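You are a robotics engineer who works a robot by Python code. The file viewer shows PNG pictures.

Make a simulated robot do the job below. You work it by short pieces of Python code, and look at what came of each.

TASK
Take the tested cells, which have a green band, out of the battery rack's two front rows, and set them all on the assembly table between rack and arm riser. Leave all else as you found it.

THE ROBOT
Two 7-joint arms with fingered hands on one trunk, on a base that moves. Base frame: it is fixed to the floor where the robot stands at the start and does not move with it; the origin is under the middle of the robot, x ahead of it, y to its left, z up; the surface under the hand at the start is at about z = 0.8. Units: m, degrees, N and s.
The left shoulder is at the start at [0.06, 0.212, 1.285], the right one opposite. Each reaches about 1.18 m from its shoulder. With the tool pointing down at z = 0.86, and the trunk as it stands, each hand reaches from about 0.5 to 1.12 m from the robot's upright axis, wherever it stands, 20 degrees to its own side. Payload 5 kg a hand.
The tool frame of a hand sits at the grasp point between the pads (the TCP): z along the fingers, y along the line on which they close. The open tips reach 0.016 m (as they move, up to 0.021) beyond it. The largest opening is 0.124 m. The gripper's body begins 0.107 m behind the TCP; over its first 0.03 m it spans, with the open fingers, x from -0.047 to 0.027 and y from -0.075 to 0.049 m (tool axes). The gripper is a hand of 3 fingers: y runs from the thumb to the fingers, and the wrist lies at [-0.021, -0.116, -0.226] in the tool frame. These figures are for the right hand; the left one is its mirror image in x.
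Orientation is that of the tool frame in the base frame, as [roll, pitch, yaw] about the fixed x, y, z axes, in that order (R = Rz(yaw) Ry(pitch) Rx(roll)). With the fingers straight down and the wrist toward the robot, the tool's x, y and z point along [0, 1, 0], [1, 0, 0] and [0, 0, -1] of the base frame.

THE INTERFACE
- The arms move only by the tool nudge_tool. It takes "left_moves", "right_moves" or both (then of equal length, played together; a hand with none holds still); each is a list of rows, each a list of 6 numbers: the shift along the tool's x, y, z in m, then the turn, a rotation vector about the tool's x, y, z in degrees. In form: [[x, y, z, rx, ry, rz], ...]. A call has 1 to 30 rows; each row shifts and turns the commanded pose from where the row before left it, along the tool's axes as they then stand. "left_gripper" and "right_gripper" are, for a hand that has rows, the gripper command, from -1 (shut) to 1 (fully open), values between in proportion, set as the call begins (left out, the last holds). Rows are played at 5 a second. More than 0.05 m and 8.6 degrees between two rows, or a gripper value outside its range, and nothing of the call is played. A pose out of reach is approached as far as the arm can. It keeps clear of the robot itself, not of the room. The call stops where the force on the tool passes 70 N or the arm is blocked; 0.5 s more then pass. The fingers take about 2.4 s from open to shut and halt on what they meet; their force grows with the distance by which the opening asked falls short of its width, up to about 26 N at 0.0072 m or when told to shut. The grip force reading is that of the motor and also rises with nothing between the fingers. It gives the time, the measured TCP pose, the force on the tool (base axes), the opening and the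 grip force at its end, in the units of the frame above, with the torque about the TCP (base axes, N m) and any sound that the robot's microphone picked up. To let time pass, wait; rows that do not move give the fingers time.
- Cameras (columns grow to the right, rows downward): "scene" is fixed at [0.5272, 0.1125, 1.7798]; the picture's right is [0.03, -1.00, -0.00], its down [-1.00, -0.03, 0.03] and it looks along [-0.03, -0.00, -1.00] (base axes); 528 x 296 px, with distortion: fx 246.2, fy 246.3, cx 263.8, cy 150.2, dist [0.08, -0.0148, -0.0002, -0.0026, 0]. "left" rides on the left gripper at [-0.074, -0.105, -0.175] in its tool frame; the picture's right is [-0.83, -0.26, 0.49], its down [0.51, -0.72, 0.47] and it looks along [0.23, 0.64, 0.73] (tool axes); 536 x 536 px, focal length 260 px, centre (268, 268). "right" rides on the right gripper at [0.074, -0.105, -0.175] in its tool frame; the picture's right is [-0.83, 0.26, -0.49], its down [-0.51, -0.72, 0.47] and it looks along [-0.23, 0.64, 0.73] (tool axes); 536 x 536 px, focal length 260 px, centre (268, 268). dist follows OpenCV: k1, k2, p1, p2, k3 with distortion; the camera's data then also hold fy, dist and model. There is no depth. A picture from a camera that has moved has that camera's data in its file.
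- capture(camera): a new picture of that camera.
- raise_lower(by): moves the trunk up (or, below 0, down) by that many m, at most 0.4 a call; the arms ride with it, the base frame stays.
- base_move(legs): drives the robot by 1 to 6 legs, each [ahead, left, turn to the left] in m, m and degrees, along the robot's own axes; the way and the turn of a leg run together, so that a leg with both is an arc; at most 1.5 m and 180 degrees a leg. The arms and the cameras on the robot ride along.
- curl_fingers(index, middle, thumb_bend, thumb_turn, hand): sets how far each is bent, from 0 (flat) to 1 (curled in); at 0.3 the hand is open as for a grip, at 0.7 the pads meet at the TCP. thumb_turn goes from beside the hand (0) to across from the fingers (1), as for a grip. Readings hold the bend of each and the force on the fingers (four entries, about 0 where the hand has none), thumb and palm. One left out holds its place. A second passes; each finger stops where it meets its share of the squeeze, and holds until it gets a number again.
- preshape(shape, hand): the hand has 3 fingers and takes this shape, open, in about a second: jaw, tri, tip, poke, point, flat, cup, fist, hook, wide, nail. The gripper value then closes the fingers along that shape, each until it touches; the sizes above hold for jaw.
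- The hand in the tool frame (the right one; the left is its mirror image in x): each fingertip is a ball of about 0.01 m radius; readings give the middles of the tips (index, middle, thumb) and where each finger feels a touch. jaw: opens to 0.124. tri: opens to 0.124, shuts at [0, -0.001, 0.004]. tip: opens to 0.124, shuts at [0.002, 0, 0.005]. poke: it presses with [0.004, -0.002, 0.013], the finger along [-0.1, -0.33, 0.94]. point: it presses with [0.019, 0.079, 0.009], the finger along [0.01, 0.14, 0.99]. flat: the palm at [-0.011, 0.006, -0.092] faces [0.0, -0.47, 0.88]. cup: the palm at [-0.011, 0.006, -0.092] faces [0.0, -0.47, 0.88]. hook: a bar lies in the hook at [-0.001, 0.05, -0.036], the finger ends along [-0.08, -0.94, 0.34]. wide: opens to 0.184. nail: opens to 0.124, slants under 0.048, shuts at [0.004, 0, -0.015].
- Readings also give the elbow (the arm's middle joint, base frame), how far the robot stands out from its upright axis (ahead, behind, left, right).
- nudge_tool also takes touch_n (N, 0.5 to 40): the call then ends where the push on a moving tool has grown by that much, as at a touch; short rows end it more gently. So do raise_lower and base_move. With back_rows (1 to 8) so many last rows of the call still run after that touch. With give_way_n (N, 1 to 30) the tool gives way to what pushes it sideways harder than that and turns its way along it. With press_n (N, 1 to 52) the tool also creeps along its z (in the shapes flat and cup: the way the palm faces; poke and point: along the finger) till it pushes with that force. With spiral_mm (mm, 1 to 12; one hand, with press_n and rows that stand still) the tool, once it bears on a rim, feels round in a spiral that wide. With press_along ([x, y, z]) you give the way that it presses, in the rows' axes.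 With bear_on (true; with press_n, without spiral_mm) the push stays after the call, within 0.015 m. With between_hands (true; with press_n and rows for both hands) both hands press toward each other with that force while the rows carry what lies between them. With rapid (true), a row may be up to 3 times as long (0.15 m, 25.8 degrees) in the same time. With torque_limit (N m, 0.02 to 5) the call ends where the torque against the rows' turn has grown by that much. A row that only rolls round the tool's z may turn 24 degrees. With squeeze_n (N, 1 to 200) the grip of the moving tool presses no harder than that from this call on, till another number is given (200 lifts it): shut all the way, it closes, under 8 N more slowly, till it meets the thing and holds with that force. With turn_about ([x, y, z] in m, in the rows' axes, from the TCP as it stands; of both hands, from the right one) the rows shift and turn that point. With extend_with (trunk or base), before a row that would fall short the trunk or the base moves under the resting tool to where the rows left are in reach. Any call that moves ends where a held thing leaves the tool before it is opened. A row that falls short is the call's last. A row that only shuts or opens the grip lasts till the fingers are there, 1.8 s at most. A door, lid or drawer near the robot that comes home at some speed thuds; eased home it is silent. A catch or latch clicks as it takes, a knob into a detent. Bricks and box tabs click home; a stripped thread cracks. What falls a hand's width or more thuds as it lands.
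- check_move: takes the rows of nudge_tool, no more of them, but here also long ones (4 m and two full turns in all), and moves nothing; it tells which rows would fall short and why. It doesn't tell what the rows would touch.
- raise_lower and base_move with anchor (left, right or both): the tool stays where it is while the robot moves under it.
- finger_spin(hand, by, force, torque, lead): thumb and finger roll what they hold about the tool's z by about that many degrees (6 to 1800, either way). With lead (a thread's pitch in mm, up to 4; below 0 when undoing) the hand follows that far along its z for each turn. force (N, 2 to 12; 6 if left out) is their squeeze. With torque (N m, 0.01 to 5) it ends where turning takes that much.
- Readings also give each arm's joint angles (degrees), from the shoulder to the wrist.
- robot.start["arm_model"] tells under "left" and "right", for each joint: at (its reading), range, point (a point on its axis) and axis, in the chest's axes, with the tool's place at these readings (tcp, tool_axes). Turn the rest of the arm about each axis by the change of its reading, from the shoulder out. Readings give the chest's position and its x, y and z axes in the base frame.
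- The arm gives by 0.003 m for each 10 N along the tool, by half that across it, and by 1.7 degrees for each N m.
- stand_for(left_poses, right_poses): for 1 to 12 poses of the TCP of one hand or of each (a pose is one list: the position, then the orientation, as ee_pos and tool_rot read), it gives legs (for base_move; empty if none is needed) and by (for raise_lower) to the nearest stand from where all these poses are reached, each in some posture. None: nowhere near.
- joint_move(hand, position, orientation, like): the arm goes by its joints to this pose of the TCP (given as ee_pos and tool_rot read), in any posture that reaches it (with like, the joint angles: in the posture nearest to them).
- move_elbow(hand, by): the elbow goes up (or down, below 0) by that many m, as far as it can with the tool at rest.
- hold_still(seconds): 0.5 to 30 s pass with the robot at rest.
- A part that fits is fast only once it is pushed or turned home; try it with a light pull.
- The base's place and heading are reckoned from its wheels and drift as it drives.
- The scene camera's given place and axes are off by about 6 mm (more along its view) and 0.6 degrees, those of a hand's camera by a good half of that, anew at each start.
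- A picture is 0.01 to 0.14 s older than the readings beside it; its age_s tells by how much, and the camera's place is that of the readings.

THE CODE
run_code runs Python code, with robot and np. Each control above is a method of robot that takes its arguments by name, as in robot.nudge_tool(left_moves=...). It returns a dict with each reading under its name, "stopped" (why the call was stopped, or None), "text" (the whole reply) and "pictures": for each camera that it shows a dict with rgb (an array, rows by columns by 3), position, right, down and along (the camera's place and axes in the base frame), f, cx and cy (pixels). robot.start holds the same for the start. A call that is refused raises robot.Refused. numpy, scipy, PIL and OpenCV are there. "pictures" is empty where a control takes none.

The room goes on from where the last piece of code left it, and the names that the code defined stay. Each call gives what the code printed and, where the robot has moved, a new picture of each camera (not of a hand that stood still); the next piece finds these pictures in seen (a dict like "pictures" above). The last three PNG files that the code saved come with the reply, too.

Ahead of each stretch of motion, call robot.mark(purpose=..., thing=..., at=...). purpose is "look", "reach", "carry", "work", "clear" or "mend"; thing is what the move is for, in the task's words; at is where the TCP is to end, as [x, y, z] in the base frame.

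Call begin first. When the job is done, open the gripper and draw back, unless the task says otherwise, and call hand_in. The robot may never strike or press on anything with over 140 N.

Request:
begin()

```text
The code runs in /workdir/runs/start0.
time: 0.0
left_ee_pos: [0.6303, 0.444, 1.0109]
left_tool_rot: [-180.0, 0.1, 90.1]
left_ft_force: [-0.3, 0.8, 1.0]
left_ft_torque: [0.0, 0.01, 0.01]
left_width: 0.1235
left_grasp_force: 0.0
left_shape: jaw
left_bend: [0.3, 0.3, 0.3, 0.97]
left_finger forces: [0.0, 0.1, 0.1, 0.0, 0.0, 0.0]
left_fingertips: [[-0.0089, 0.0701, 0.0043], [0.016, 0.0704, 0.0045], [-0.0007, -0.072, 0.002]]
left_joint angles: [38.2, 38.2, 12.7, 120.1, 40.6, -99.4, 9.4]
left_elbow: [0.1894, 0.5124, 0.9398]
right_ee_pos: [0.7052, -0.0722, 1.0111]
right_tool_rot: [180.0, 0.0, 90.0]
right_ft_force: [-0.5, -0.1, 0.9]
right_ft_torque: [0.0, 0.0, 0.01]
right_width: 0.1236
right_grasp_force: 0.0
right_shape: jaw
right_bend: [0.3, 0.3, 0.3, 0.97]
right_finger forces: [0.0, 0.0, 0.0, 0.0, 0.0, 0.0]
right_fingertips: [[0.0091, 0.0711, 0.0035], [-0.0162, 0.0722, 0.005], [-0.0001, -0.0719, 0.0023]]
right_joint angles: [60.1, 16.0, -28.4, 116.8, 14.9, -108.5, 34.2]
right_elbow: [0.3683, -0.326, 0.9331]
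trunk travel left (down, up): [-0.475, 0.088]
robot x, y, heading: [0.0004, 0.002, 0.2]
stands out: [0.801, 0.26, 0.6, 0.411]
chest position: [0.0412, 0.0001, 1.2918]
chest axes: [[0.9209, 0.0, -0.3898], [0.0, 1.0, 0.0], [0.3898, 0.0, 0.9209]]
at 0 s; pictures: scene, right, left
```

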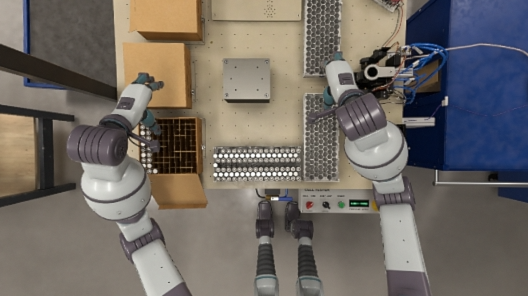

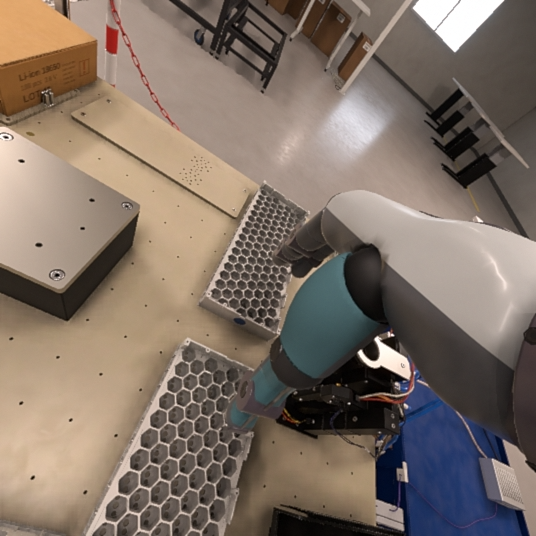

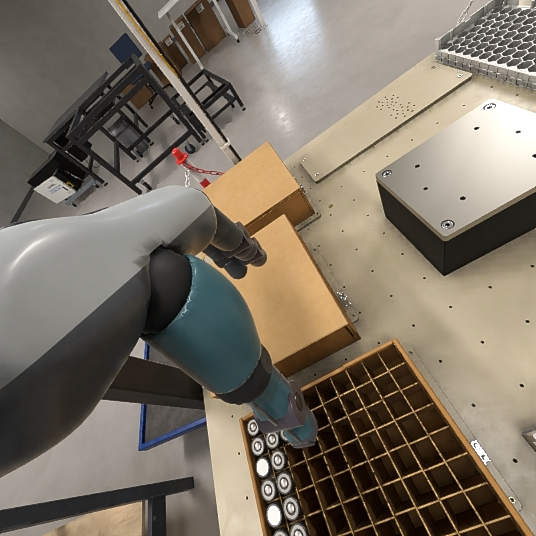

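```python
from PIL import Image
import cv2
print(robot.start.keys())
p=robot.start['pictures']
for k,v in p.items():
    print(k,{a:b for a,b in v.items() if a!='rgb'})
im=Image.fromarray(p['scene']['rgb'])
im.resize((1584,888),Image.LANCZOS).save('s.png')
im.crop((200,130,320,200)).resize((1440,840),Image.BICUBIC).save('s2.png')
print(robot.start['arm_model'])
```

```text
dict_keys(['stopped', 'text', 'time', 'left_ee_pos', 'left_tool_rot', 'left_ft_force', 'left_ft_torque', 'left_width', 'left_grasp_force', 'left_shape', 'left_bend', 'left_finger forces', 'left_fingertips', 'left_joint angles', 'left_elbow', 'right_ee_pos', 'right_tool_rot', 'right_ft_force', 'right_ft_torque', 'right_width', 'right_grasp_force', 'right_shape', 'right_bend', 'right_finger forces', 'right_fingertips', 'right_joint angles', 'right_elbow', 'trunk travel left (down, up)', 'robot x, y, heading', 'stands out', 'chest position', 'chest axes', 'pictures', 'arm_model'])
scene {'position': array([0.5272, 0.1125, 1.7798]), 'right': array([ 2.540e-02, -9.997e-01, -4.000e-04]), 'down': array([-0.9992, -0.0254,  0.0319]), 'along': array([-3.190e-02, -4.000e-04, -9.995e-01]), 'f': 246.2, 'cx': 263.8, 'cy': 150.2, 'fy': 246.3, 'dist': array([ 0.08  , -0.0148, -0.0002, -0.0026,  0.    ]), 'model': 'radial', 'age_s': 0.083}
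right {'position': array([ 6.0010e-01, -1.0000e-04,  1.1849e+00]), 'right': array([ 0.2614, -0.8303,  0.4921]), 'down': array([-0.722 , -0.5066, -0.4713]), 'along': array([ 0.6407, -0.2322, -0.7319]), 'f': 260.0, 'cx': 268.0, 'cy': 268.0, 'age_s': 0.028}
left {'position': array([0.5244, 0.3703, 1.1861]), 'right': array([-0.2605, -0.8305, -0.4924]), 'down': array([-0.7206,  0.5066, -0.4733]), 'along': array([ 0.6425,  0.2316, -0.7304]), 'f': 260.0, 'cx': 268.0, 'cy': 268.0, 'age_s': 0.032}
{'left': {'at': [38.21, 38.22, 12.71, 120.11, 40.62, -99.4, 9.4], 'range': [[-66.0, 170.0], [-23.0, 147.0], [-147.0, 147.0], [2.0, 144.0], [-164.0, 164.0], [-115.0, 115.0], [-172.0, 172.0]], 'point': [[0.02, 0.1279, 0.0], [0.02, 0.2117, 0.0], [0.0897, 0.3005, -0.0886], [0.277, 0.5139, -0.2698], [0.3533, 0.5135, -0.1456], [0.4574, 0.4652, 0.1319], [0.505, 0.4652, 0.1043]], 'axis': [[0.0, -1.0, 0.0], [0.7858, 0.0, 0.6185], [-0.4859, -0.6187, 0.6173], [0.5462, -0.7664, -0.3382], [-0.3466, 0.1608, -0.9241], [-0.082, -0.9866, -0.1409], [-0.8653, 0.0003, 0.5013]], 'slides': [False, False, False, False, False, False, False], 'tcp': [0.6518, 0.4438, -0.0307], 'tool_axes': [[0.0001, 1.0, -0.0004], [0.9211, 0.0, 0.3893], [0.3893, -0.0004, -0.9211]]}, 'right': {'at': [60.09, 16.03, -28.39, 116.75, 14.92, -108.51, 34.16], 'range': [[-66.0, 170.0], [-23.0, 147.0], [-147.0, 147.0], [2.0, 144.0], [-164.0, 164.0], [-115.0, 115.0], [-172.0, 172.0]], 'point': [[0.02, -0.128, 0.0], [0.02, -0.2117, 0.0], [0.1396, -0.2514, -0.0688], [0.4384, -0.3274, -0.2043], [0.4908, -0.2537, -0.0899], [0.5263, -0.0938, 0.1618], [0.5739, -0.0938, 0.1342]], 'axis': [[0.0, -1.0, 0.0], [-0.4987, 0.0, -0.8668], [0.8331, -0.2761, -0.4793], [0.0265, -0.8455, 0.5333], [0.1184, 0.5324, 0.8382], [0.2813, -0.8275, 0.4859], [0.8655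, 0.0, -0.501]], 'slides': [False, False, False, False, False, False, False], 'tcp': [0.7208, -0.0724, -0.0008], 'tool_axes': [[0.0, 1.0, 0.0], [0.9209, 0.0, 0.3897], [0.3897, 0.0, -0.9209]]}}
at 0 s; pictures: s.png, s2.png
```

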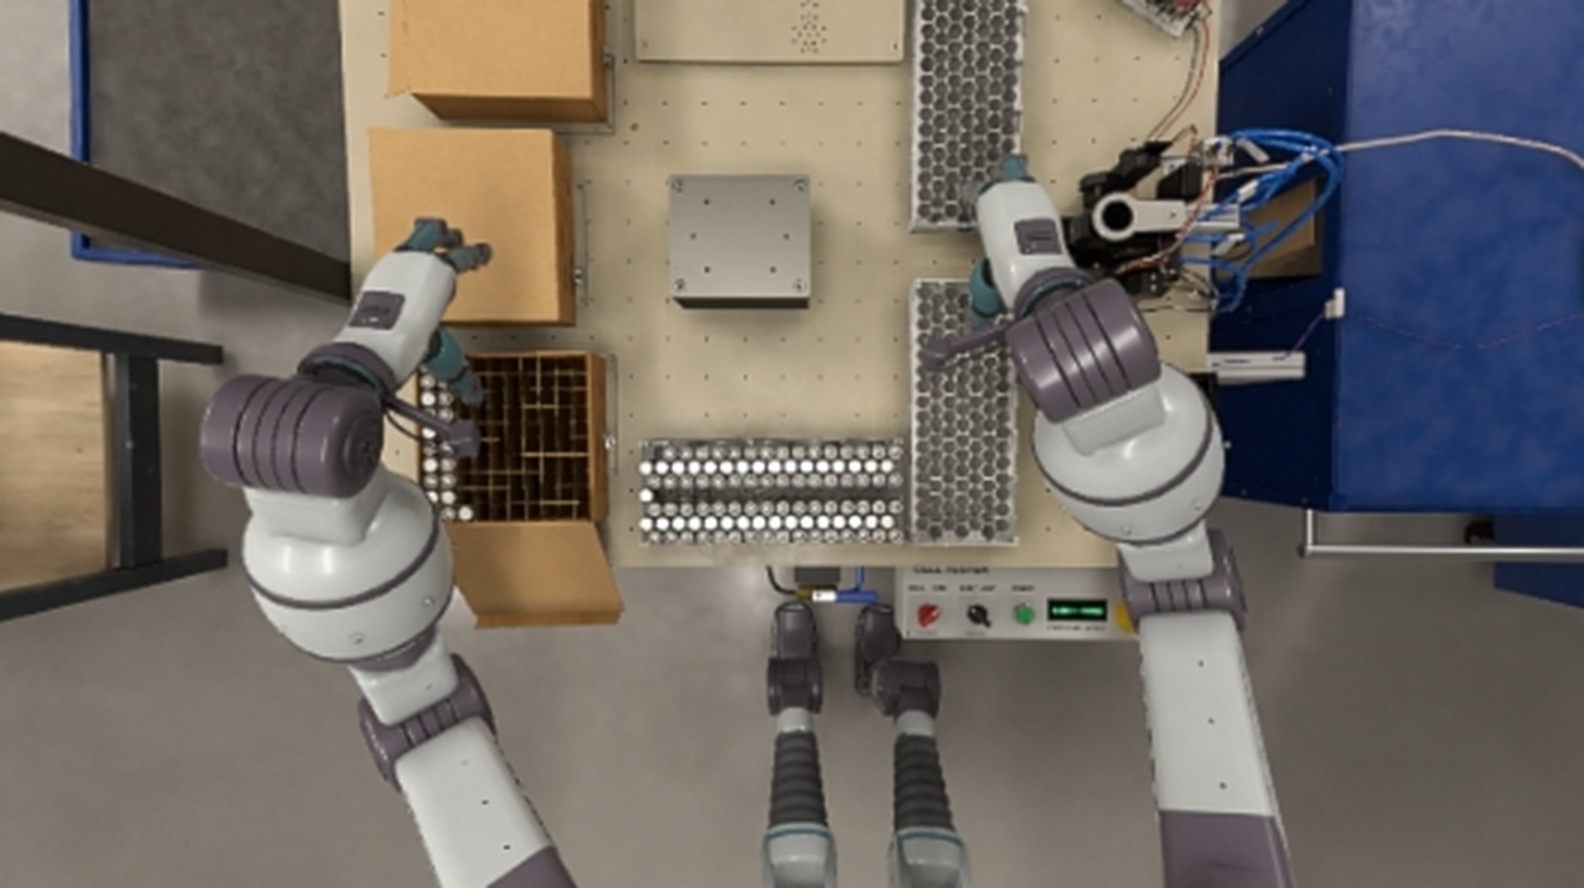

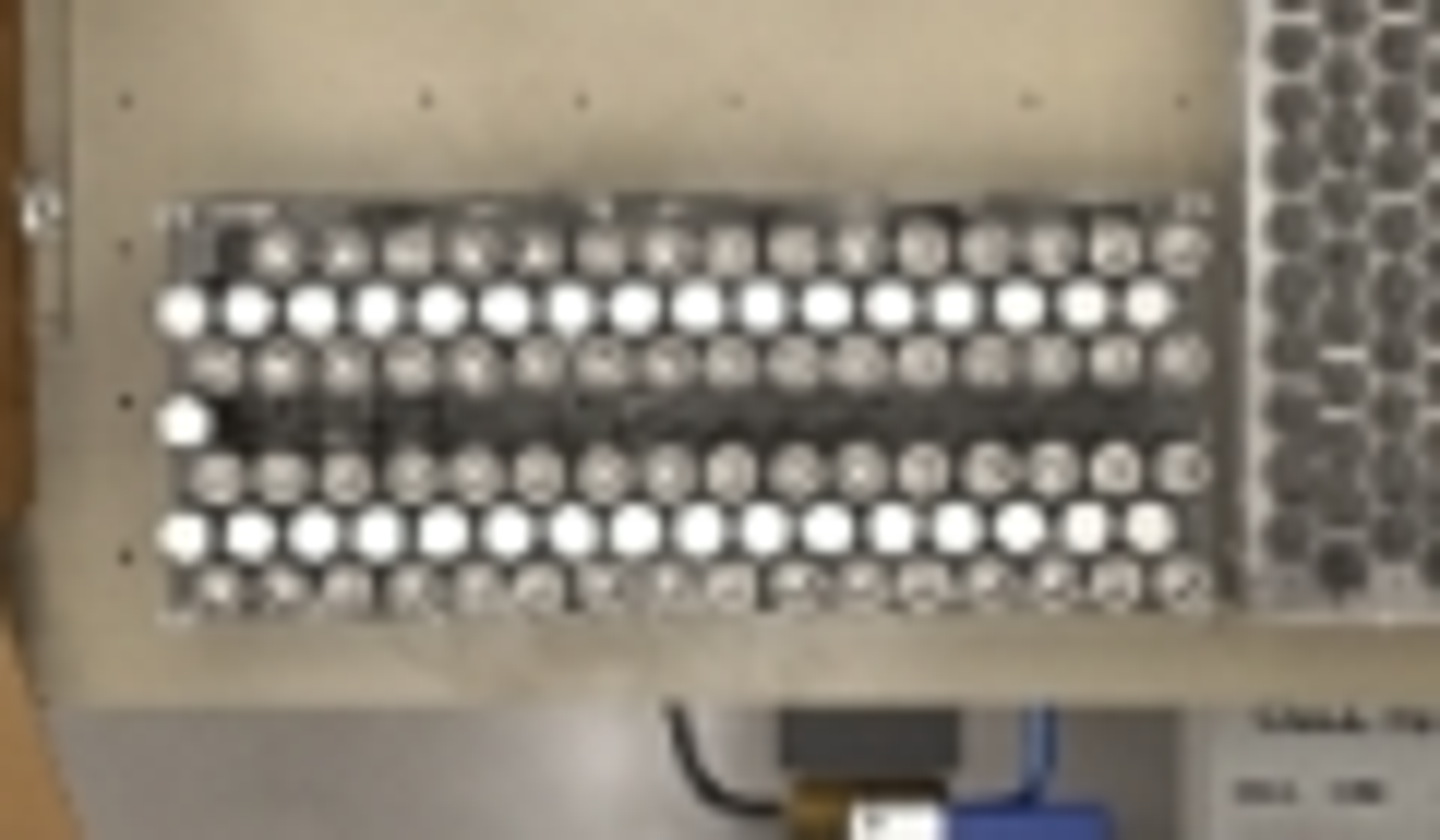

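```python
from scipy.spatial.transform import Rotation as Rot
def ray(c,u,v):
    if 'dist' in c:
        K=np.array([[c['f'],0,c['cx']],[0,c.get('fy',c['f']),c['cy']],[0,0,1]])
        x,y=cv2.undistortPoints(np.array([[[u,v]]],float),K,np.array(c['dist']))[0,0]
    else:
        x,y=(u-c['cx'])/c['f'],(v-c['cy'])/c['f']
    d=np.array(c['along'])+x*np.array(c['right'])+y*np.array(c['down'])
    return d/np.linalg.norm(d)
def at_z(c,u,v,z):
    d=ray(c,u,v); p=np.array(c['position']); return p+d*(z-p[2])/d[2]
def proj(c,P):
    P=np.atleast_2d(P)-np.array(c['position'])
    x=P@np.array(c['right']); y=P@np.array(c['down']); z=P@np.array(c['along'])
    x=x/z;y=y/z
    if 'dist' in c:
        k1,k2,p1,p2,k3=c['dist']; r2=x*x+y*y; s=1+k1*r2+k2*r2**2+k3*r2**3
        x,y=x*s+2*p1*x*y+p2*(r2+2*x*x), y*s+p1*(r2+2*y*y)+2*p2*x*y
    return np.stack([c['f']*x+c['cx'],c.get('fy',c['f'])*y+c['cy']],1)
def tri(obs):
    A=np.zeros((3,3));b=np.zeros(3)
    for c,u,v in obs:
        d=ray(c,u,v);M=np.eye(3)-np.outer(d,d);A+=M;b+=M@np.array(c['position'])
    P=np.linalg.solve(A,b)
    return P,[np.round(proj(c,P)[0]-[u,v],1) for c,u,v in obs]
S0=p['scene'];L0=p['left'];R0=p['right']
def sp(x,y): return (200+x/12-0.5,130+y/12-0.5)
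for n,xy in dict(r2l=(182,312),r2r=(1148,305),r6l=(182,537),r6r=(1148,530),r7l=(217,588),r7r=(1183,582),r1r=(1183,248)).items():
    print(n,at_z(S0,*sp(*xy),0.87).round(4))
print('edge',at_z(S0,*sp(400,708),0.8))
for n,xy in dict(ris_fl=(671,297),ris_fr=(808,297),ris_bl=(671,175)).items():
    print(n,at_z(S0,xy[0]/3-.5,xy[1]/3-.5,0.87).round(4))
Image.fromarray(L0['rgb']).resize((1340,1340),Image.BICUBIC).save('l.png')
Image.fromarray(R0['rgb']).resize((1340,1340),Image.BICUBIC).save('r.png')
```

```text
r2l [0.474  0.2925 0.87  ]
r2r [ 0.4837 -0.0043  0.87  ]
r6l [0.4048 0.2911 0.87  ]
r6r [ 0.4142 -0.0063  0.87  ]
r7l [0.3893 0.28   0.87  ]
r7r [ 0.3984 -0.0175  0.87  ]
r1r [ 0.5015 -0.0145  0.87  ]
edge [0.340122   0.23154725 0.8       ]
ris_fl [0.683 0.265 0.87 ]
ris_fr [0.6878 0.0984 0.87  ]
ris_bl [0.8273 0.2667 0.87  ]
at 0 s; pictures: l.png, r.png
```

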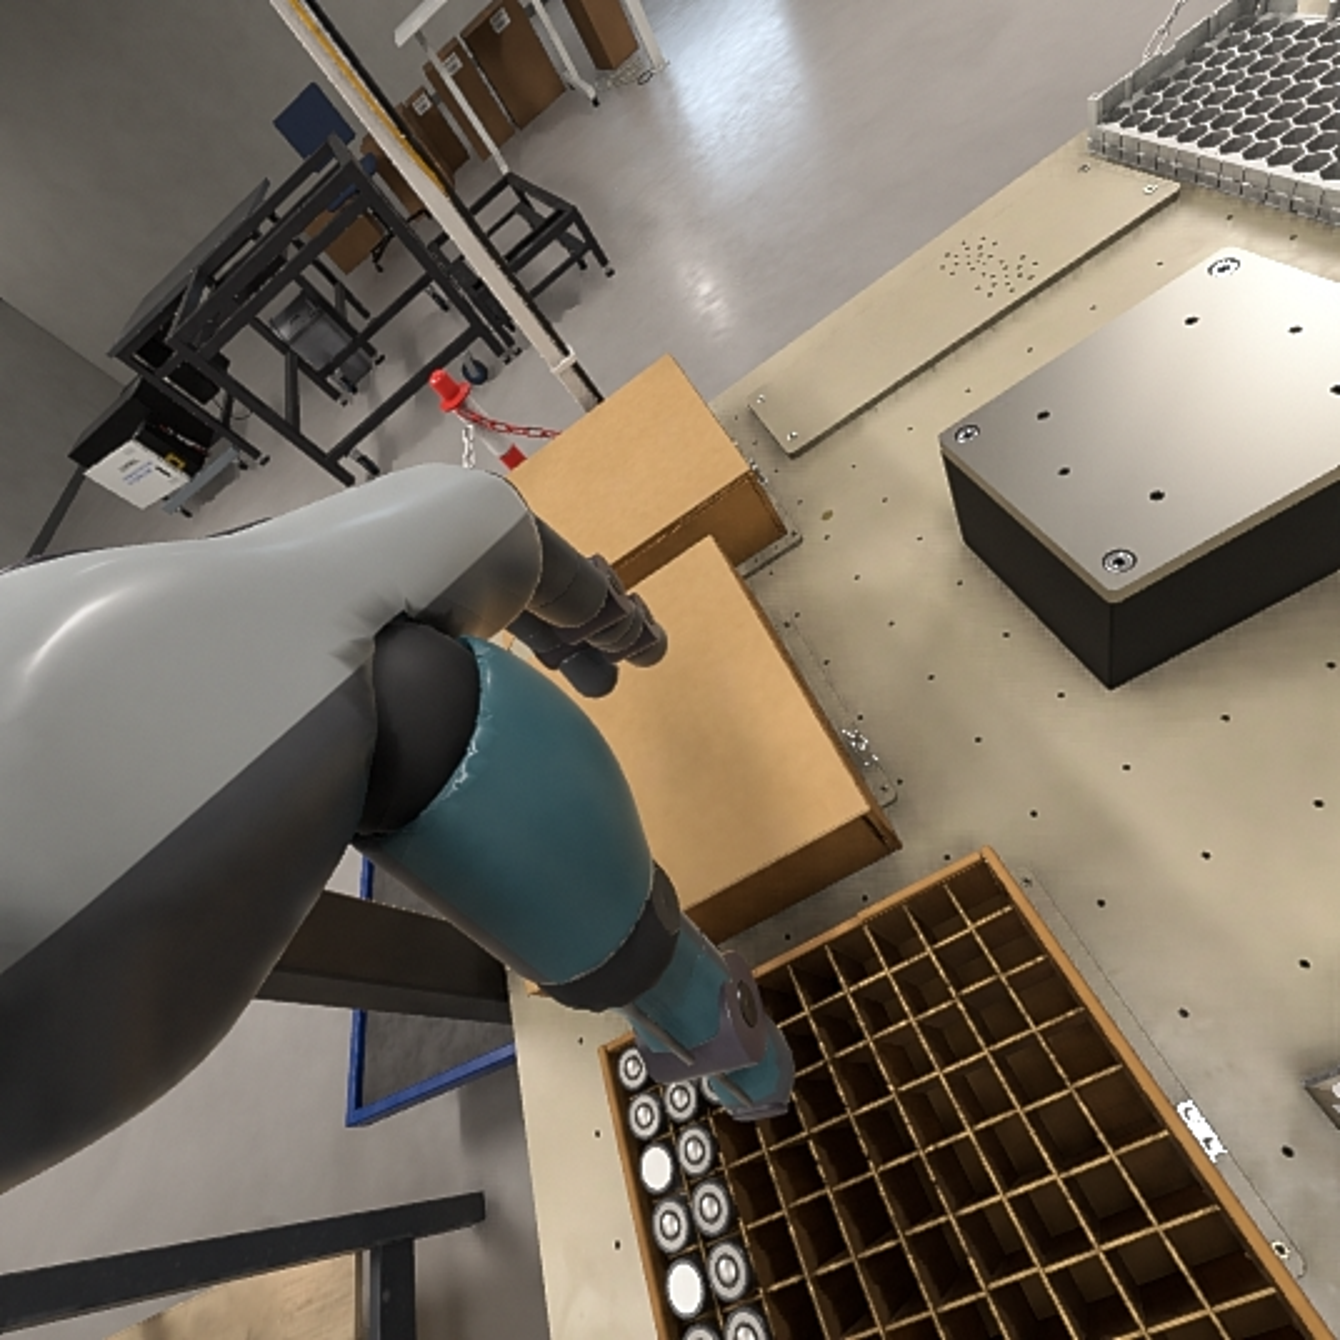

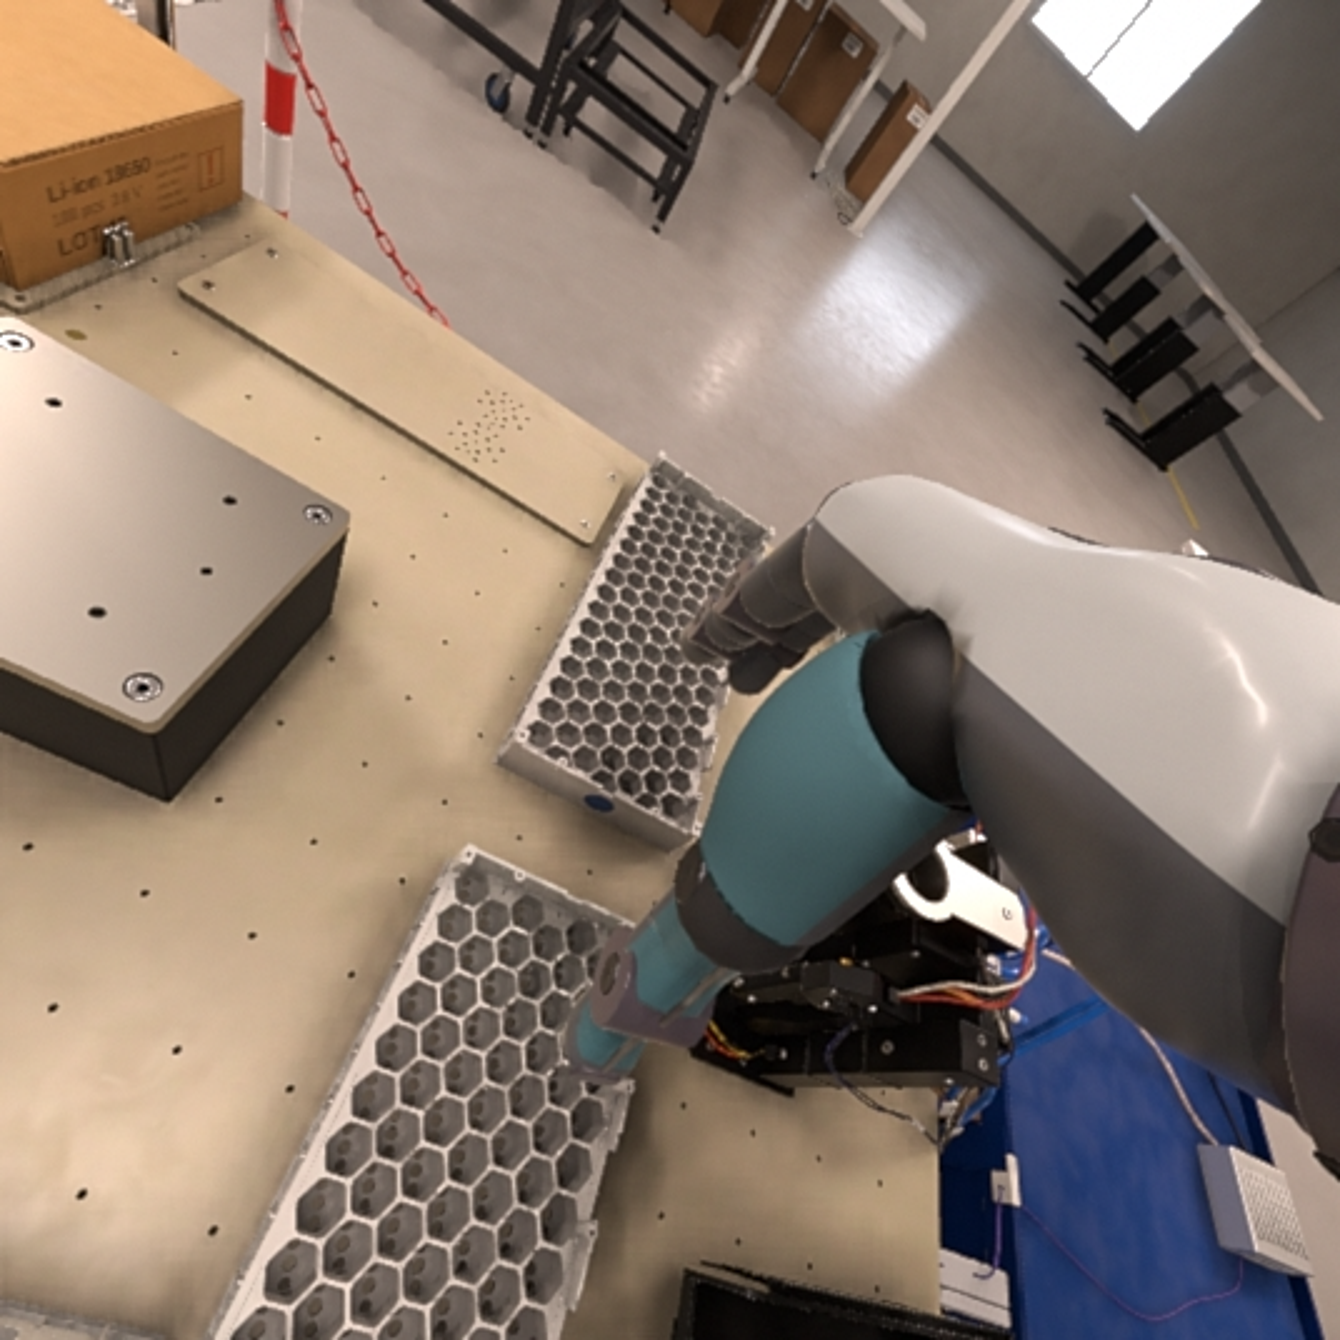

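```python
def q(c,x,y,s): return (c,(x+.5)/s-.5,(y+.5)/s-.5)
print('FL',tri([q(L0,1119,561,2.5),q(S0,680,286,3)]))
print('BL',tri([q(L0,966,434,2.5),q(R0,15,342,2.5),q(S0,679,185,3)]))
print('BR',tri([q(L0,1224,266,2.5),q(R0,317,514,2.5),q(S0,801,185,3)]))
print('BR2',tri([q(L0,1224,266,2.5),q(R0,317,514,2.5)]))
print('FR',tri([q(R0,142,688,2.5),q(S0,801,286,3)]))
print('plate screw',tri([q(L0,793,436,2.5),q(R0,208,285,2.5)]),tri([q(L0,1150,188,2.5),q(R0,585,524,2.5)]))
print('spot',tri([q(L0,827,515,2.5),q(R0,75,334,2.5)]))
for z in (0.8,0.79,0.81):
  print(at_z(*q(L0,1111,688,2.5),z),at_z(*q(R0,169,801,2.5),z))
print(at_z(*q(L0,1113,601,2.5),0.86))
o=[180,0,90]
print(robot.stand_for(left_poses=[[0.39,0.28,0.87]+o,[0.39,0.0,0.87]+o,[0.62,0.15,0.85]+o,[0.32,0.15,0.93]+o]))
print(robot.stand_for(right_poses=[[0.39,0.28,0.87]+o,[0.39,0.0,0.87]+o,[0.62,0.15,0.85]+o,[0.32,0.15,0.93]+o]))
```

```text
FL (array([0.69007575, 0.24868725, 0.9045313 ]), [array([0.6, 0.2]), array([-0.1, -0.2])])
BL (array([0.8100467 , 0.24963997, 0.90058579]), [array([0.7, 0.6]), array([-4.8, -0.1]), array([ 0.6, -1.2])])
BR (array([0.81094619, 0.1090287 , 0.90430373]), [array([ 0.6, -0.3]), array([-1.7,  0.6]), array([ 0.2, -0.6])])
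BR2 (array([0.81308925, 0.108315  , 0.90320858]), [array([-0.3, -0.4]), array([-0.2,  0.5])])
FR (array([0.69641875, 0.10558779, 0.90630543]), [array([-3.8,  2. ]), array([ 0.4, -0.9])])
plate screw (array([1.01370449, 0.30838695, 0.81075829]), [array([0.4, 0.5]), array([ 0.3, -0.7])]) (array([ 1.01094012, -0.0043141 ,  0.81806981]), [array([0.5, 0.6]), array([ 0.3, -0.7])])
spot (array([0.91738265, 0.32348896, 0.80141668]), [array([0.1, 0.2]), array([ 0.2, -0.3])])
[0.68470465 0.25643569 0.8       ] [0.69399253 0.09793166 0.8       ]
[0.68885654 0.2534866  0.79      ] [0.69643193 0.1004786  0.79      ]
[0.68055275 0.25938477 0.81      ] [0.69155313 0.09538472 0.81      ]
[0.69878548 0.24565529 0.86      ]
{'stopped': None, 'text': 'legs: [[-0.225, 0.0, 0.0]]\nby: 0.0', 'legs': [[-0.225, 0.0, 0.0]], 'by': 0.0, 'pictures': {}}
{'stopped': None, 'text': 'legs: [[0.0, -0.075, 0.0]]\nby: 0.0', 'legs': [[0.0, -0.075, 0.0]], 'by': 0.0, 'pictures': {}}
at 0 s; pictures: scene
```

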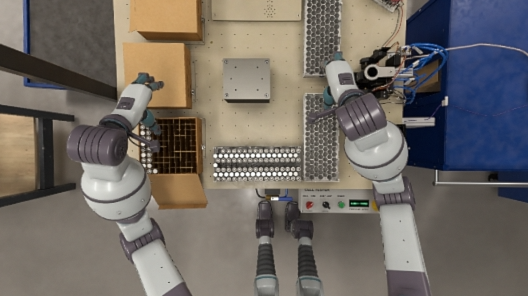

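```python
robot.mark(purpose="reach",thing="battery rack's front rows",at=[0.35,0.444,1.011])
r=robot.base_move(legs=[[-0.28,0,0]])
print(r['text'])
```

```text
time: 2.6
left_ee_pos: [0.3488, 0.445, 1.0088]
left_tool_rot: [-180.0, 0.1, 90.1]
left_ft_force: [0.3, 0.1, 0.6]
left_ft_torque: [0.02, 0.02, 0.06]
left_width: 0.1235
left_grasp_force: 0.1
left_shape: jaw
left_bend: [0.3, 0.3, 0.3, 0.97]
left_finger forces: [0.0, 0.0, 0.0, 0.0, 0.0, 0.1]
left_fingertips: [[-0.0089, 0.0701, 0.0043], [0.016, 0.0704, 0.0045], [-0.0007, -0.072, 0.002]]
left_joint angles: [38.2, 38.2, 12.7, 120.1, 40.6, -99.4, 9.4]
left_elbow: [-0.0896, 0.5173, 0.9347]
right_ee_pos: [0.4229, -0.0704, 1.0106]
right_tool_rot: [180.0, 0.0, 90.0]
right_ft_force: [0.0, 0.3, -0.5]
right_ft_torque: [-0.04, 0.01, 0.03]
right_width: 0.1235
right_grasp_force: 0.0
right_shape: jaw
right_bend: [0.3, 0.3, 0.3, 0.97]
right_finger forces: [0.0, 0.0, 0.0, 0.0, 0.0, 0.0]
right_fingertips: [[0.0091, 0.0711, 0.0035], [-0.0162, 0.0722, 0.005], [-0.0001, -0.0719, 0.0023]]
right_joint angles: [60.1, 16.0, -28.4, 116.8, 14.9, -108.5, 34.2]
right_elbow: [0.0813, -0.3236, 0.9346]
trunk travel left (down, up): [-0.475, 0.088]
robot x, y, heading: [-0.2852, 0.0047, -0.2]
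stands out: [0.801, 0.26, 0.6, 0.411]
chest position: [-0.2394, 0.0013, 1.2929]
chest axes: [[0.9207, -0.0005, -0.3902], [0.0006, 1.0, 0.0], [0.3902, -0.0002, 0.9207]]
at 3 s; pictures: scene, right, left
```

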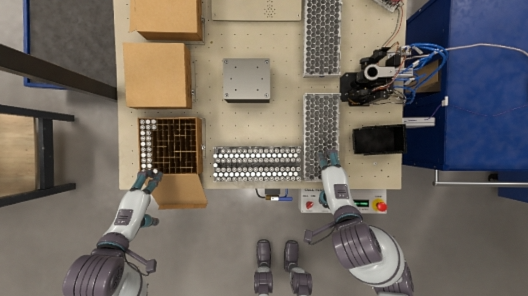

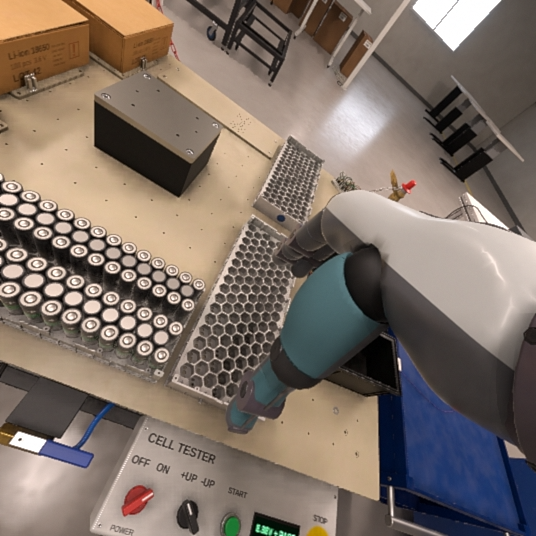

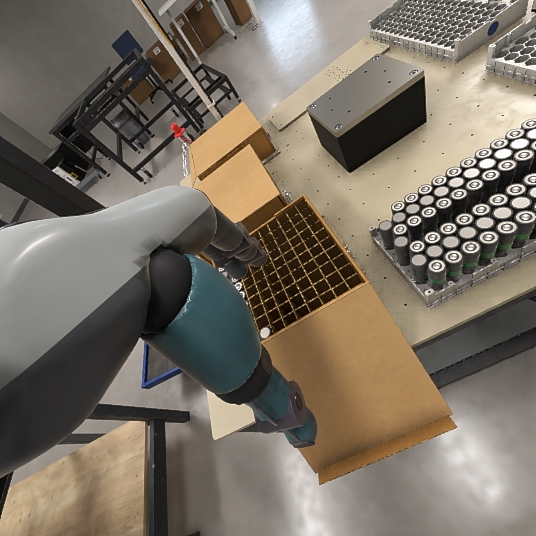

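```python
L1=seen['left'];R1=seen['right'];S1=seen['scene']
def crop(c,box,s,name,gamma=1.0):
    a=c['rgb'].astype(float)/255
    a=(a**gamma*255).astype(np.uint8)
    im=Image.fromarray(a).crop(box); im=im.resize((int(im.width*s),int(im.height*s)),Image.BICUBIC); im.save(name)
crop(L1,(356,110,536,320),7,'l.png',0.75)
crop(R1,(0,160,220,400),6,'r.png',0.75)
```

```text
at 3 s; pictures: l.png, r.png
```

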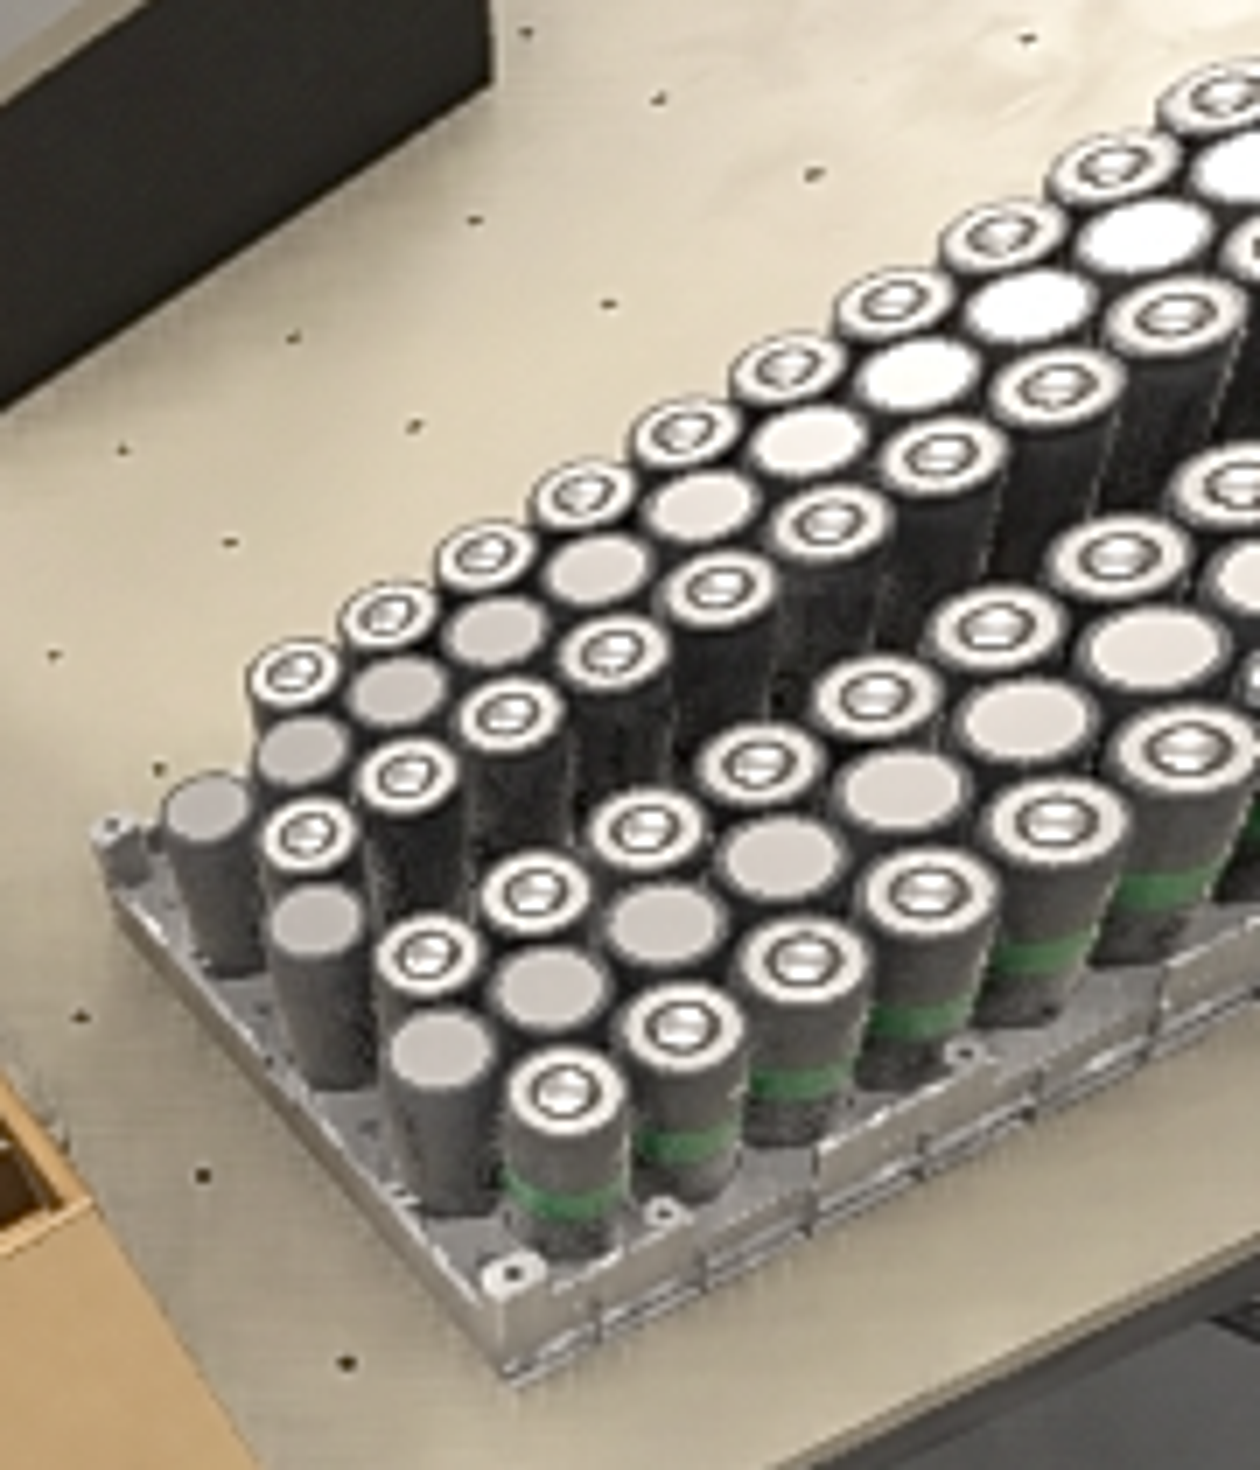

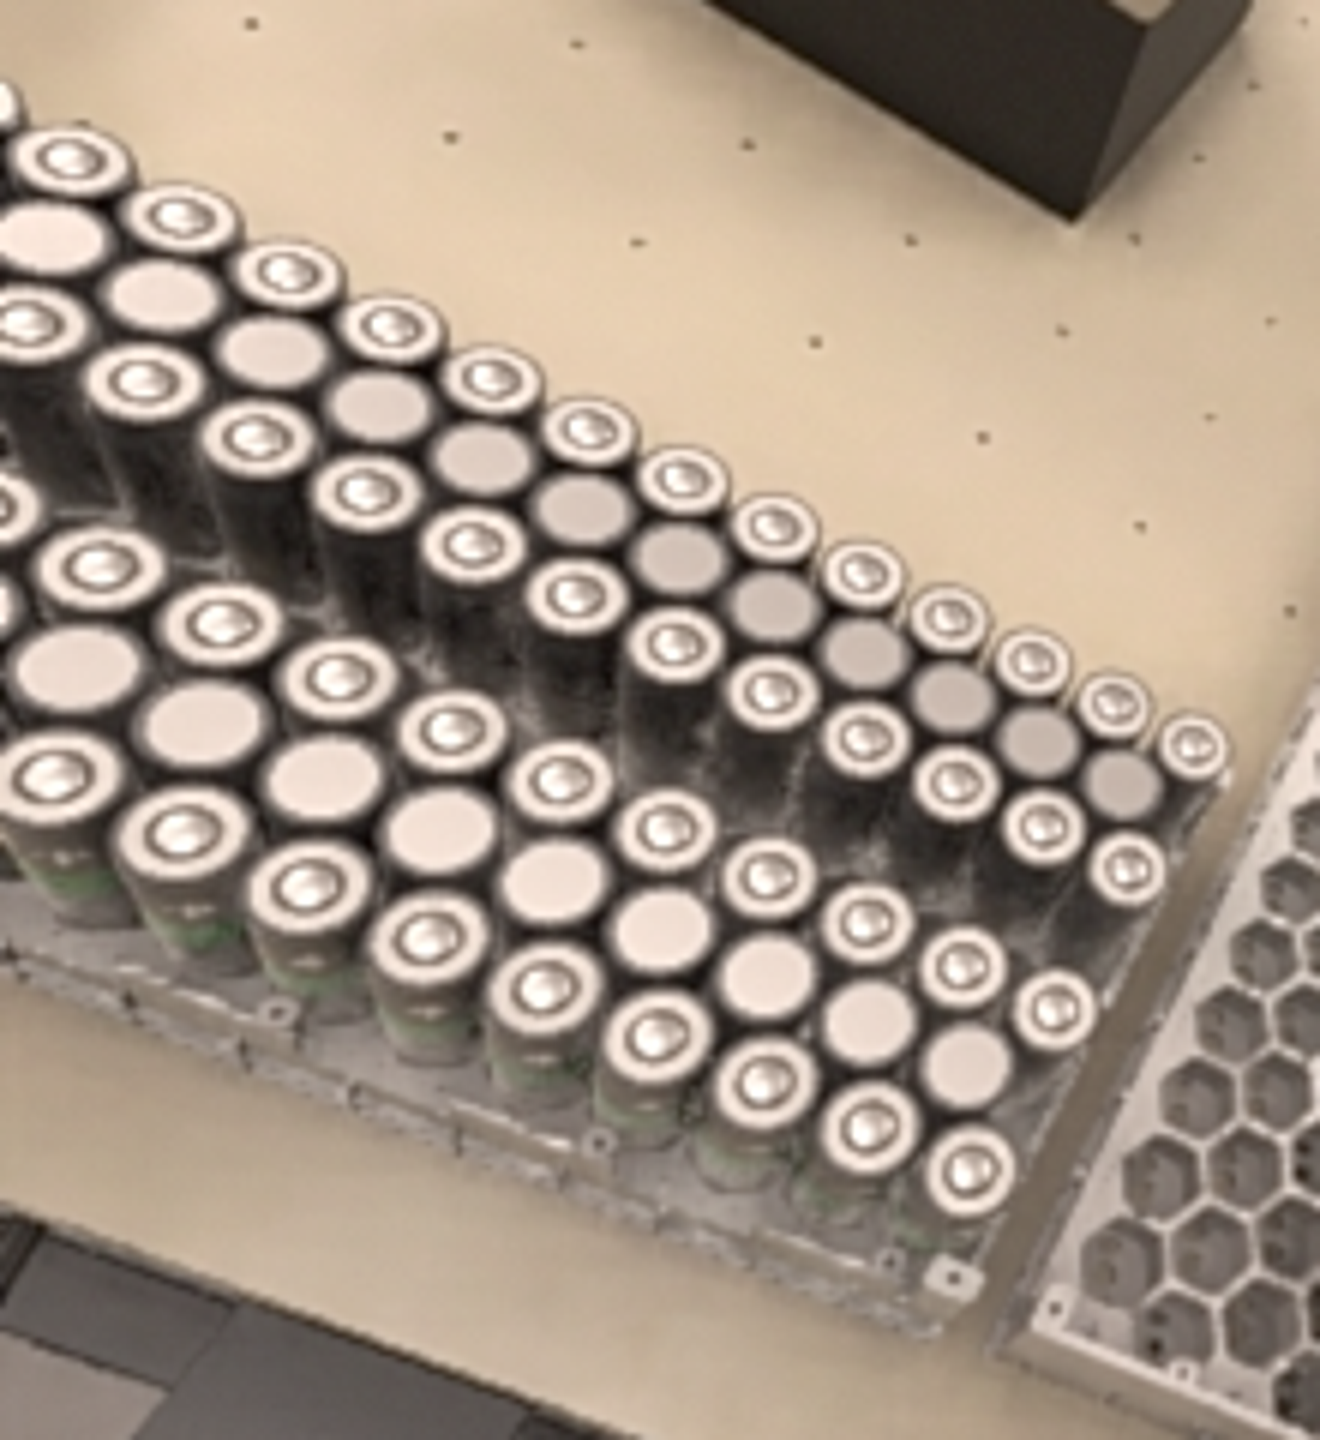

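```python
from scipy.optimize import least_squares
# lattice: row r (0=front), index i (0=leftmost); odd rows are shifted half a pitch to the left
def lat(par,r,i):
    x0,y0,z0,th,pp,rp=par[:6]
    u=np.array([np.cos(th),np.sin(th)]); v=np.array([np.sin(th),-np.cos(th)])
    xy=np.array([x0,y0])+u*r*rp+v*(i-0.5*(r%2))*pp
    return np.array([xy[0],xy[1],z0])
def cp(box,s,x,y): return (box[0]+(x+.5)/s-.5, box[1]+(y+.5)/s-.5)
Lp={(0,0):(566,1092),(0,1):(683,1028),(0,2):(804,961),(0,3):(928,892),(0,4):(1057,822),(0,5):(1187,750),
(1,0):(441,1049),(1,1):(551,987),(1,2):(664,924),(1,3):(780,857),(1,4):(901,790),(1,5):(1025,720),(1,6):(1153,648),
(2,0):(429,955),(2,1):(535,893),(2,2):(646,829),(2,3):(760,764),(2,4):(877,697),(2,5):(996,628),(2,6):(1119,557),
(3,0):(316,919),(4,0):(308,834),(4,1):(407,776),(4,2):(510,715),(4,3):(613,653),(4,4):(719,589),(4,5):(829,523),(4,6):(942,456),(4,7):(1057,387),(4,8):(1175,316),
(5,0):(207,808),(5,1):(302,751),(5,5):(701,507),(5,8):(1030,307),(6,1):(294,674),(6,5):(685,433),(6,9):(1112,168)}
Rp={(0,15):(969,1171),(0,14):(869,1128),(0,13):(765,1084),(0,12):(657,1037),(0,11):(545,989),(0,10):(428,940),(0,9):(309,887),(0,8):(183,833),(0,7):(52,777),
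(1,15):(966,1065),(1,14):(869,1021),(1,13):(766,977),(1,12):(661,929),(1,11):(552,881),(1,10):(439,830),(1,9):(322,777),(1,8):(202,723),(1,7):(76,667),
(2,15):(1055,1010),(2,11):(666,829),(2,6):(100,566),(4,15):(1127,870),(4,10):(674,645),(4,5):(144,383),(6,15):(1194,746),(6,10):(773,526),(6,3):(72,160)}
obsL={k:cp((356,110),7,*v) for k,v in Lp.items()}; obsR={k:cp((0,160),6,*v) for k,v in Rp.items()}
for nm,c,ob in (('L',L1,obsL),('R',R1,obsR)):
    def res(a):
        par=[a[0],a[1],a[2],a[3],0.02,a[4]]
        return np.concatenate([proj(c,lat(par,*k))[0]-v for k,v in ob.items()])
    s=least_squares(res,[0.39,0.28,0.87,0,0.0174]);print(nm,s.x.round(4),np.abs(s.fun).max(),s.fun.std())
def res(a):
    return np.concatenate([proj(c,lat(a,*k))[0]-v for c,ob in((L1,obsL),(R1,obsR)) for k,v in ob.items()])
s=least_squares(res,[0.39,0.28,0.87,0,0.02,0.0174]);print(s.x.round(4),np.abs(s.fun).max(),s.fun.std())
print(s.fun.reshape(-1,2).round(1).tolist())
LAT=s.x
```

```text
L [0.3871 0.2759 0.8681 0.0261 0.0174] 0.37480676750553243 0.13533296686525992
R [0.3976 0.2847 0.8626 0.0257 0.0173] 0.3246155999440816 0.15245496313974033
[0.3875 0.274  0.8718 0.0556 0.0194 0.0166] 6.852177997991438 2.041338859610566
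[[1.3, -2.8], [0.6, -3.1], [-0.2, -3.1], [-1.0, -3.1], [-2.0, -3.3], [-2.8, -3.4], [1.4, -1.6], [0.9, -1.8], [0.3, -2.1], [-0.3, -2.1], [-1.3, -2.2], [-2.2, -2.2], [-3.3, -2.2], [1.1, -1.5], [0.7, -1.6], [-0.0, -1.7], [-0.9, -1.8], [-1.7, -1.8], [-2.5, -1.8], [-3.5, -1.8], [1.4, -0.3], [1.2, -0.2], [0.6, -0.5], [-0.2, -0.5], [-0.7, -0.6], [-1.3, -0.6], [-2.1, -0.6], [-3.0, -0.6], [-3.8, -0.5], [-4.7, -0.5], [1.3, 0.4], [0.7, 0.3], [-1.6, 0.1], [-4.2, 0.3], [0.6, 0.4], [-2.0, 0.3], [-4.9, 0.4], [2.0, -0.1], [1.6, 0.4], [1.4, 0.8], [1.1, 1.4], [0.7, 1.9], [0.5, 2.3], [-0.2, 3.0], [-0.7, 3.6], [-1.2, 4.1], [1.1, 0.4], [0.8, 0.9], [0.8, 1.2], [0.5, 1.8], [0.2, 2.2], [-0.2, 2.8], [-0.6, 3.4], [-1.3, 3.9], [-1.9, 4.3], [0.6, -0.0], [-0.3, 1.9], [-2.9, 4.1], [0.0, -0.1], [-1.5, 1.9], [-4.6, 3.4], [-1.1, -0.0], [-2.2, 1.8], [-6.9, 3.3]]
at 3 s; pictures: none, as the robot has not moved
```

```python
robot.mark(purpose="reach",thing="tested cell at the right end of the front row",at=[0.398,-0.016,0.90])
r=robot.preshape(shape="tip",hand="left")
print(r['text'])
for c in (L1,R1): print({a:b for a,b in c.items() if a!='rgb'})
```

```text
time: 3.5
left_ee_pos: [0.3472, 0.445, 1.0103]
left_tool_rot: [-180.0, 0.1, 90.1]
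left_ft_force: [0.4, 0.8, 0.5]
left_ft_torque: [0.01, -0.01, -0.03]
left_width: 0.1192
left_grasp_force: 0.0
left_shape: tip
left_bend: [0.32, 0.9, 0.3, 0.97]
left_finger forces: [0.0, 0.0, 0.1, 0.0, 0.0, 0.0]
left_fingertips: [[-0.0008, 0.0672, 0.0035], [0.0125, -0.0039, -0.0509], [-0.0007, -0.072, 0.002]]
left_joint angles: [38.2, 38.2, 12.7, 120.1, 40.6, -99.4, 9.4]
left_elbow: [-0.0896, 0.5173, 0.9347]
right_ee_pos: [0.4233, -0.071, 1.0105]
right_tool_rot: [180.0, 0.0, 90.0]
right_ft_force: [-0.1, -0.8, -0.2]
right_ft_torque: [0.01, 0.01, 0.0]
right_width: 0.1235
right_grasp_force: 0.1
right_shape: jaw
right_bend: [0.3, 0.3, 0.3, 0.97]
right_finger forces: [0.0, 0.1, 0.1, 0.0, 0.0, 0.1]
right_fingertips: [[0.0091, 0.0711, 0.0035], [-0.0162, 0.0722, 0.005], [-0.0001, -0.0719, 0.0023]]
right_joint angles: [60.1, 16.0, -28.4, 116.8, 14.9, -108.5, 34.2]
right_elbow: [0.0813, -0.3236, 0.9346]
trunk travel left (down, up): [-0.475, 0.088]
robot x, y, heading: [-0.2853, 0.0047, -0.2]
stands out: [0.8, 0.26, 0.6, 0.411]
chest position: [-0.2401, 0.0009, 1.2927]
chest axes: [[0.921, -0.0005, -0.3897], [0.0006, 1.0, 0.0], [0.3897, -0.0002, 0.921]]
{'position': array([0.243 , 0.3708, 1.184 ]), 'right': array([-0.2632, -0.8312, -0.4898]), 'down': array([-0.7218,  0.5065, -0.4718]), 'along': array([ 0.6402,  0.2293, -0.7332]), 'f': 260.0, 'cx': 268.0, 'cy': 268.0, 'age_s': 0.029}
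{'position': array([0.319 , 0.0029, 1.1851]), 'right': array([ 0.2603, -0.8303,  0.4928]), 'down': array([-0.7229, -0.5058, -0.4706]), 'along': array([ 0.64  , -0.2337, -0.7319]), 'f': 260.0, 'cx': 268.0, 'cy': 268.0, 'age_s': 0.025}
at 4 s; pictures: scene, left
```

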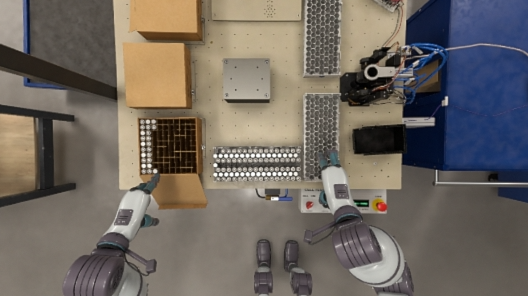

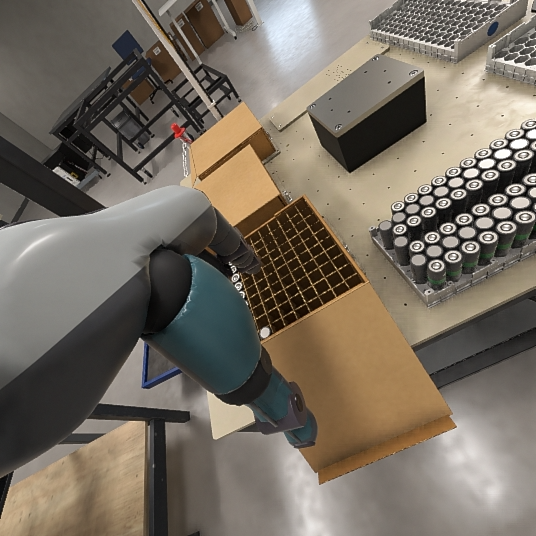

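```python
from scipy.spatial.transform import Slerp
def Rm(rpy): return Rot.from_euler('xyz',rpy,degrees=True)
def down(yaw): return Rm([180,0,yaw])
cmd={'left':[np.array([0.3482,0.445,1.0103]),Rm([-180,0.1,90.1])],'right':[np.array([0.4231,-0.0707,1.0106]),Rm([180,0,90])]}
def rows_through(p,R,poses):
    rows=[]
    for P,Q in poses:
        rows.append(list(R.inv().apply(P-p))+list((R.inv()*Q).as_rotvec(degrees=True))); p,R=P,Q
    return [[float(x) for x in r] for r in rows]
def line(p,R,P,Q,step=0.04,astep=7,n=None):
    P=np.array(P,float)
    if n is None: n=max(1,int(np.ceil(max(np.linalg.norm(P-p)/step,np.degrees((R.inv()*Q).magnitude())/astep)-1e-6)))
    sl=Slerp([0,1],Rot.concatenate([R,Q]))
    return [(p+(P-p)*k/n,sl(k/n)) for k in range(1,n+1)]
def brief(r,h='left'):
    print('t',r['time'],'stop',r['stopped'],'pos',r[h+'_ee_pos'],r[h+'_tool_rot'],'F',r[h+'_ft_force'],'w',r[h+'_width'],'gf',r[h+'_grasp_force'],'ff',r[h+'_finger forces'],'tips',r[h+'_fingertips'])
    for k in r:
        if ('touch' in k or 'sound' in k or 'mean' in k): print('   ',k,r[k])
LOG=[]
def play(lposes=None,rposes=None,**kw):
    a={}
    if lposes: a['left_moves']=rows_through(*cmd['left'],lposes)
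    if rposes: a['right_moves']=rows_through(*cmd['right'],rposes)
    r=robot.nudge_tool(**a,**kw)
    for h,ps in(('left',lposes),('right',rposes)):
        if ps:
            if r['stopped'] or 'press_n' in kw or 'give_way_n' in kw: cmd[h]=[np.array(r[h+'_ee_pos']),Rm(r[h+'_tool_rot'])]
            else: cmd[h]=[ps[-1][0].copy(),ps[-1][1]]
    r['cmd']=[cmd['left'][0].copy(),cmd['left'][1]]
    LOG.append(r)
    return r
W=[([0.34,0.26,0.965],70),([0.355,0.11,0.925],50),([0.395,-0.016,0.895],30),([0.395,-0.016,0.86],30),([0.39,0.28,0.86],30),([0.66,0.1,0.86],30),([0.55,0.25,0.86],30)]
ps=[(np.array(a),down(b)) for a,b in W]
print(robot.check_move(left_moves=rows_through(*cmd['left'],ps))['text'])
print(robot.check_move(right_moves=rows_through(*cmd['right'],[(np.array([0.33,-0.24,0.99]),down(135))]))['text'])
```

```text
every row is in reach
left fingertips at the last pose, as now bent (base frame): [[0.582, 0.191, 0.855], [0.559, 0.26, 0.91], [0.514, 0.312, 0.858]]
every row is in reach
right fingertips at the last pose, as now bent (base frame): [[0.374, -0.184, 0.986], [0.392, -0.201, 0.985], [0.279, -0.291, 0.988]]
at 4 s; pictures: scene
```

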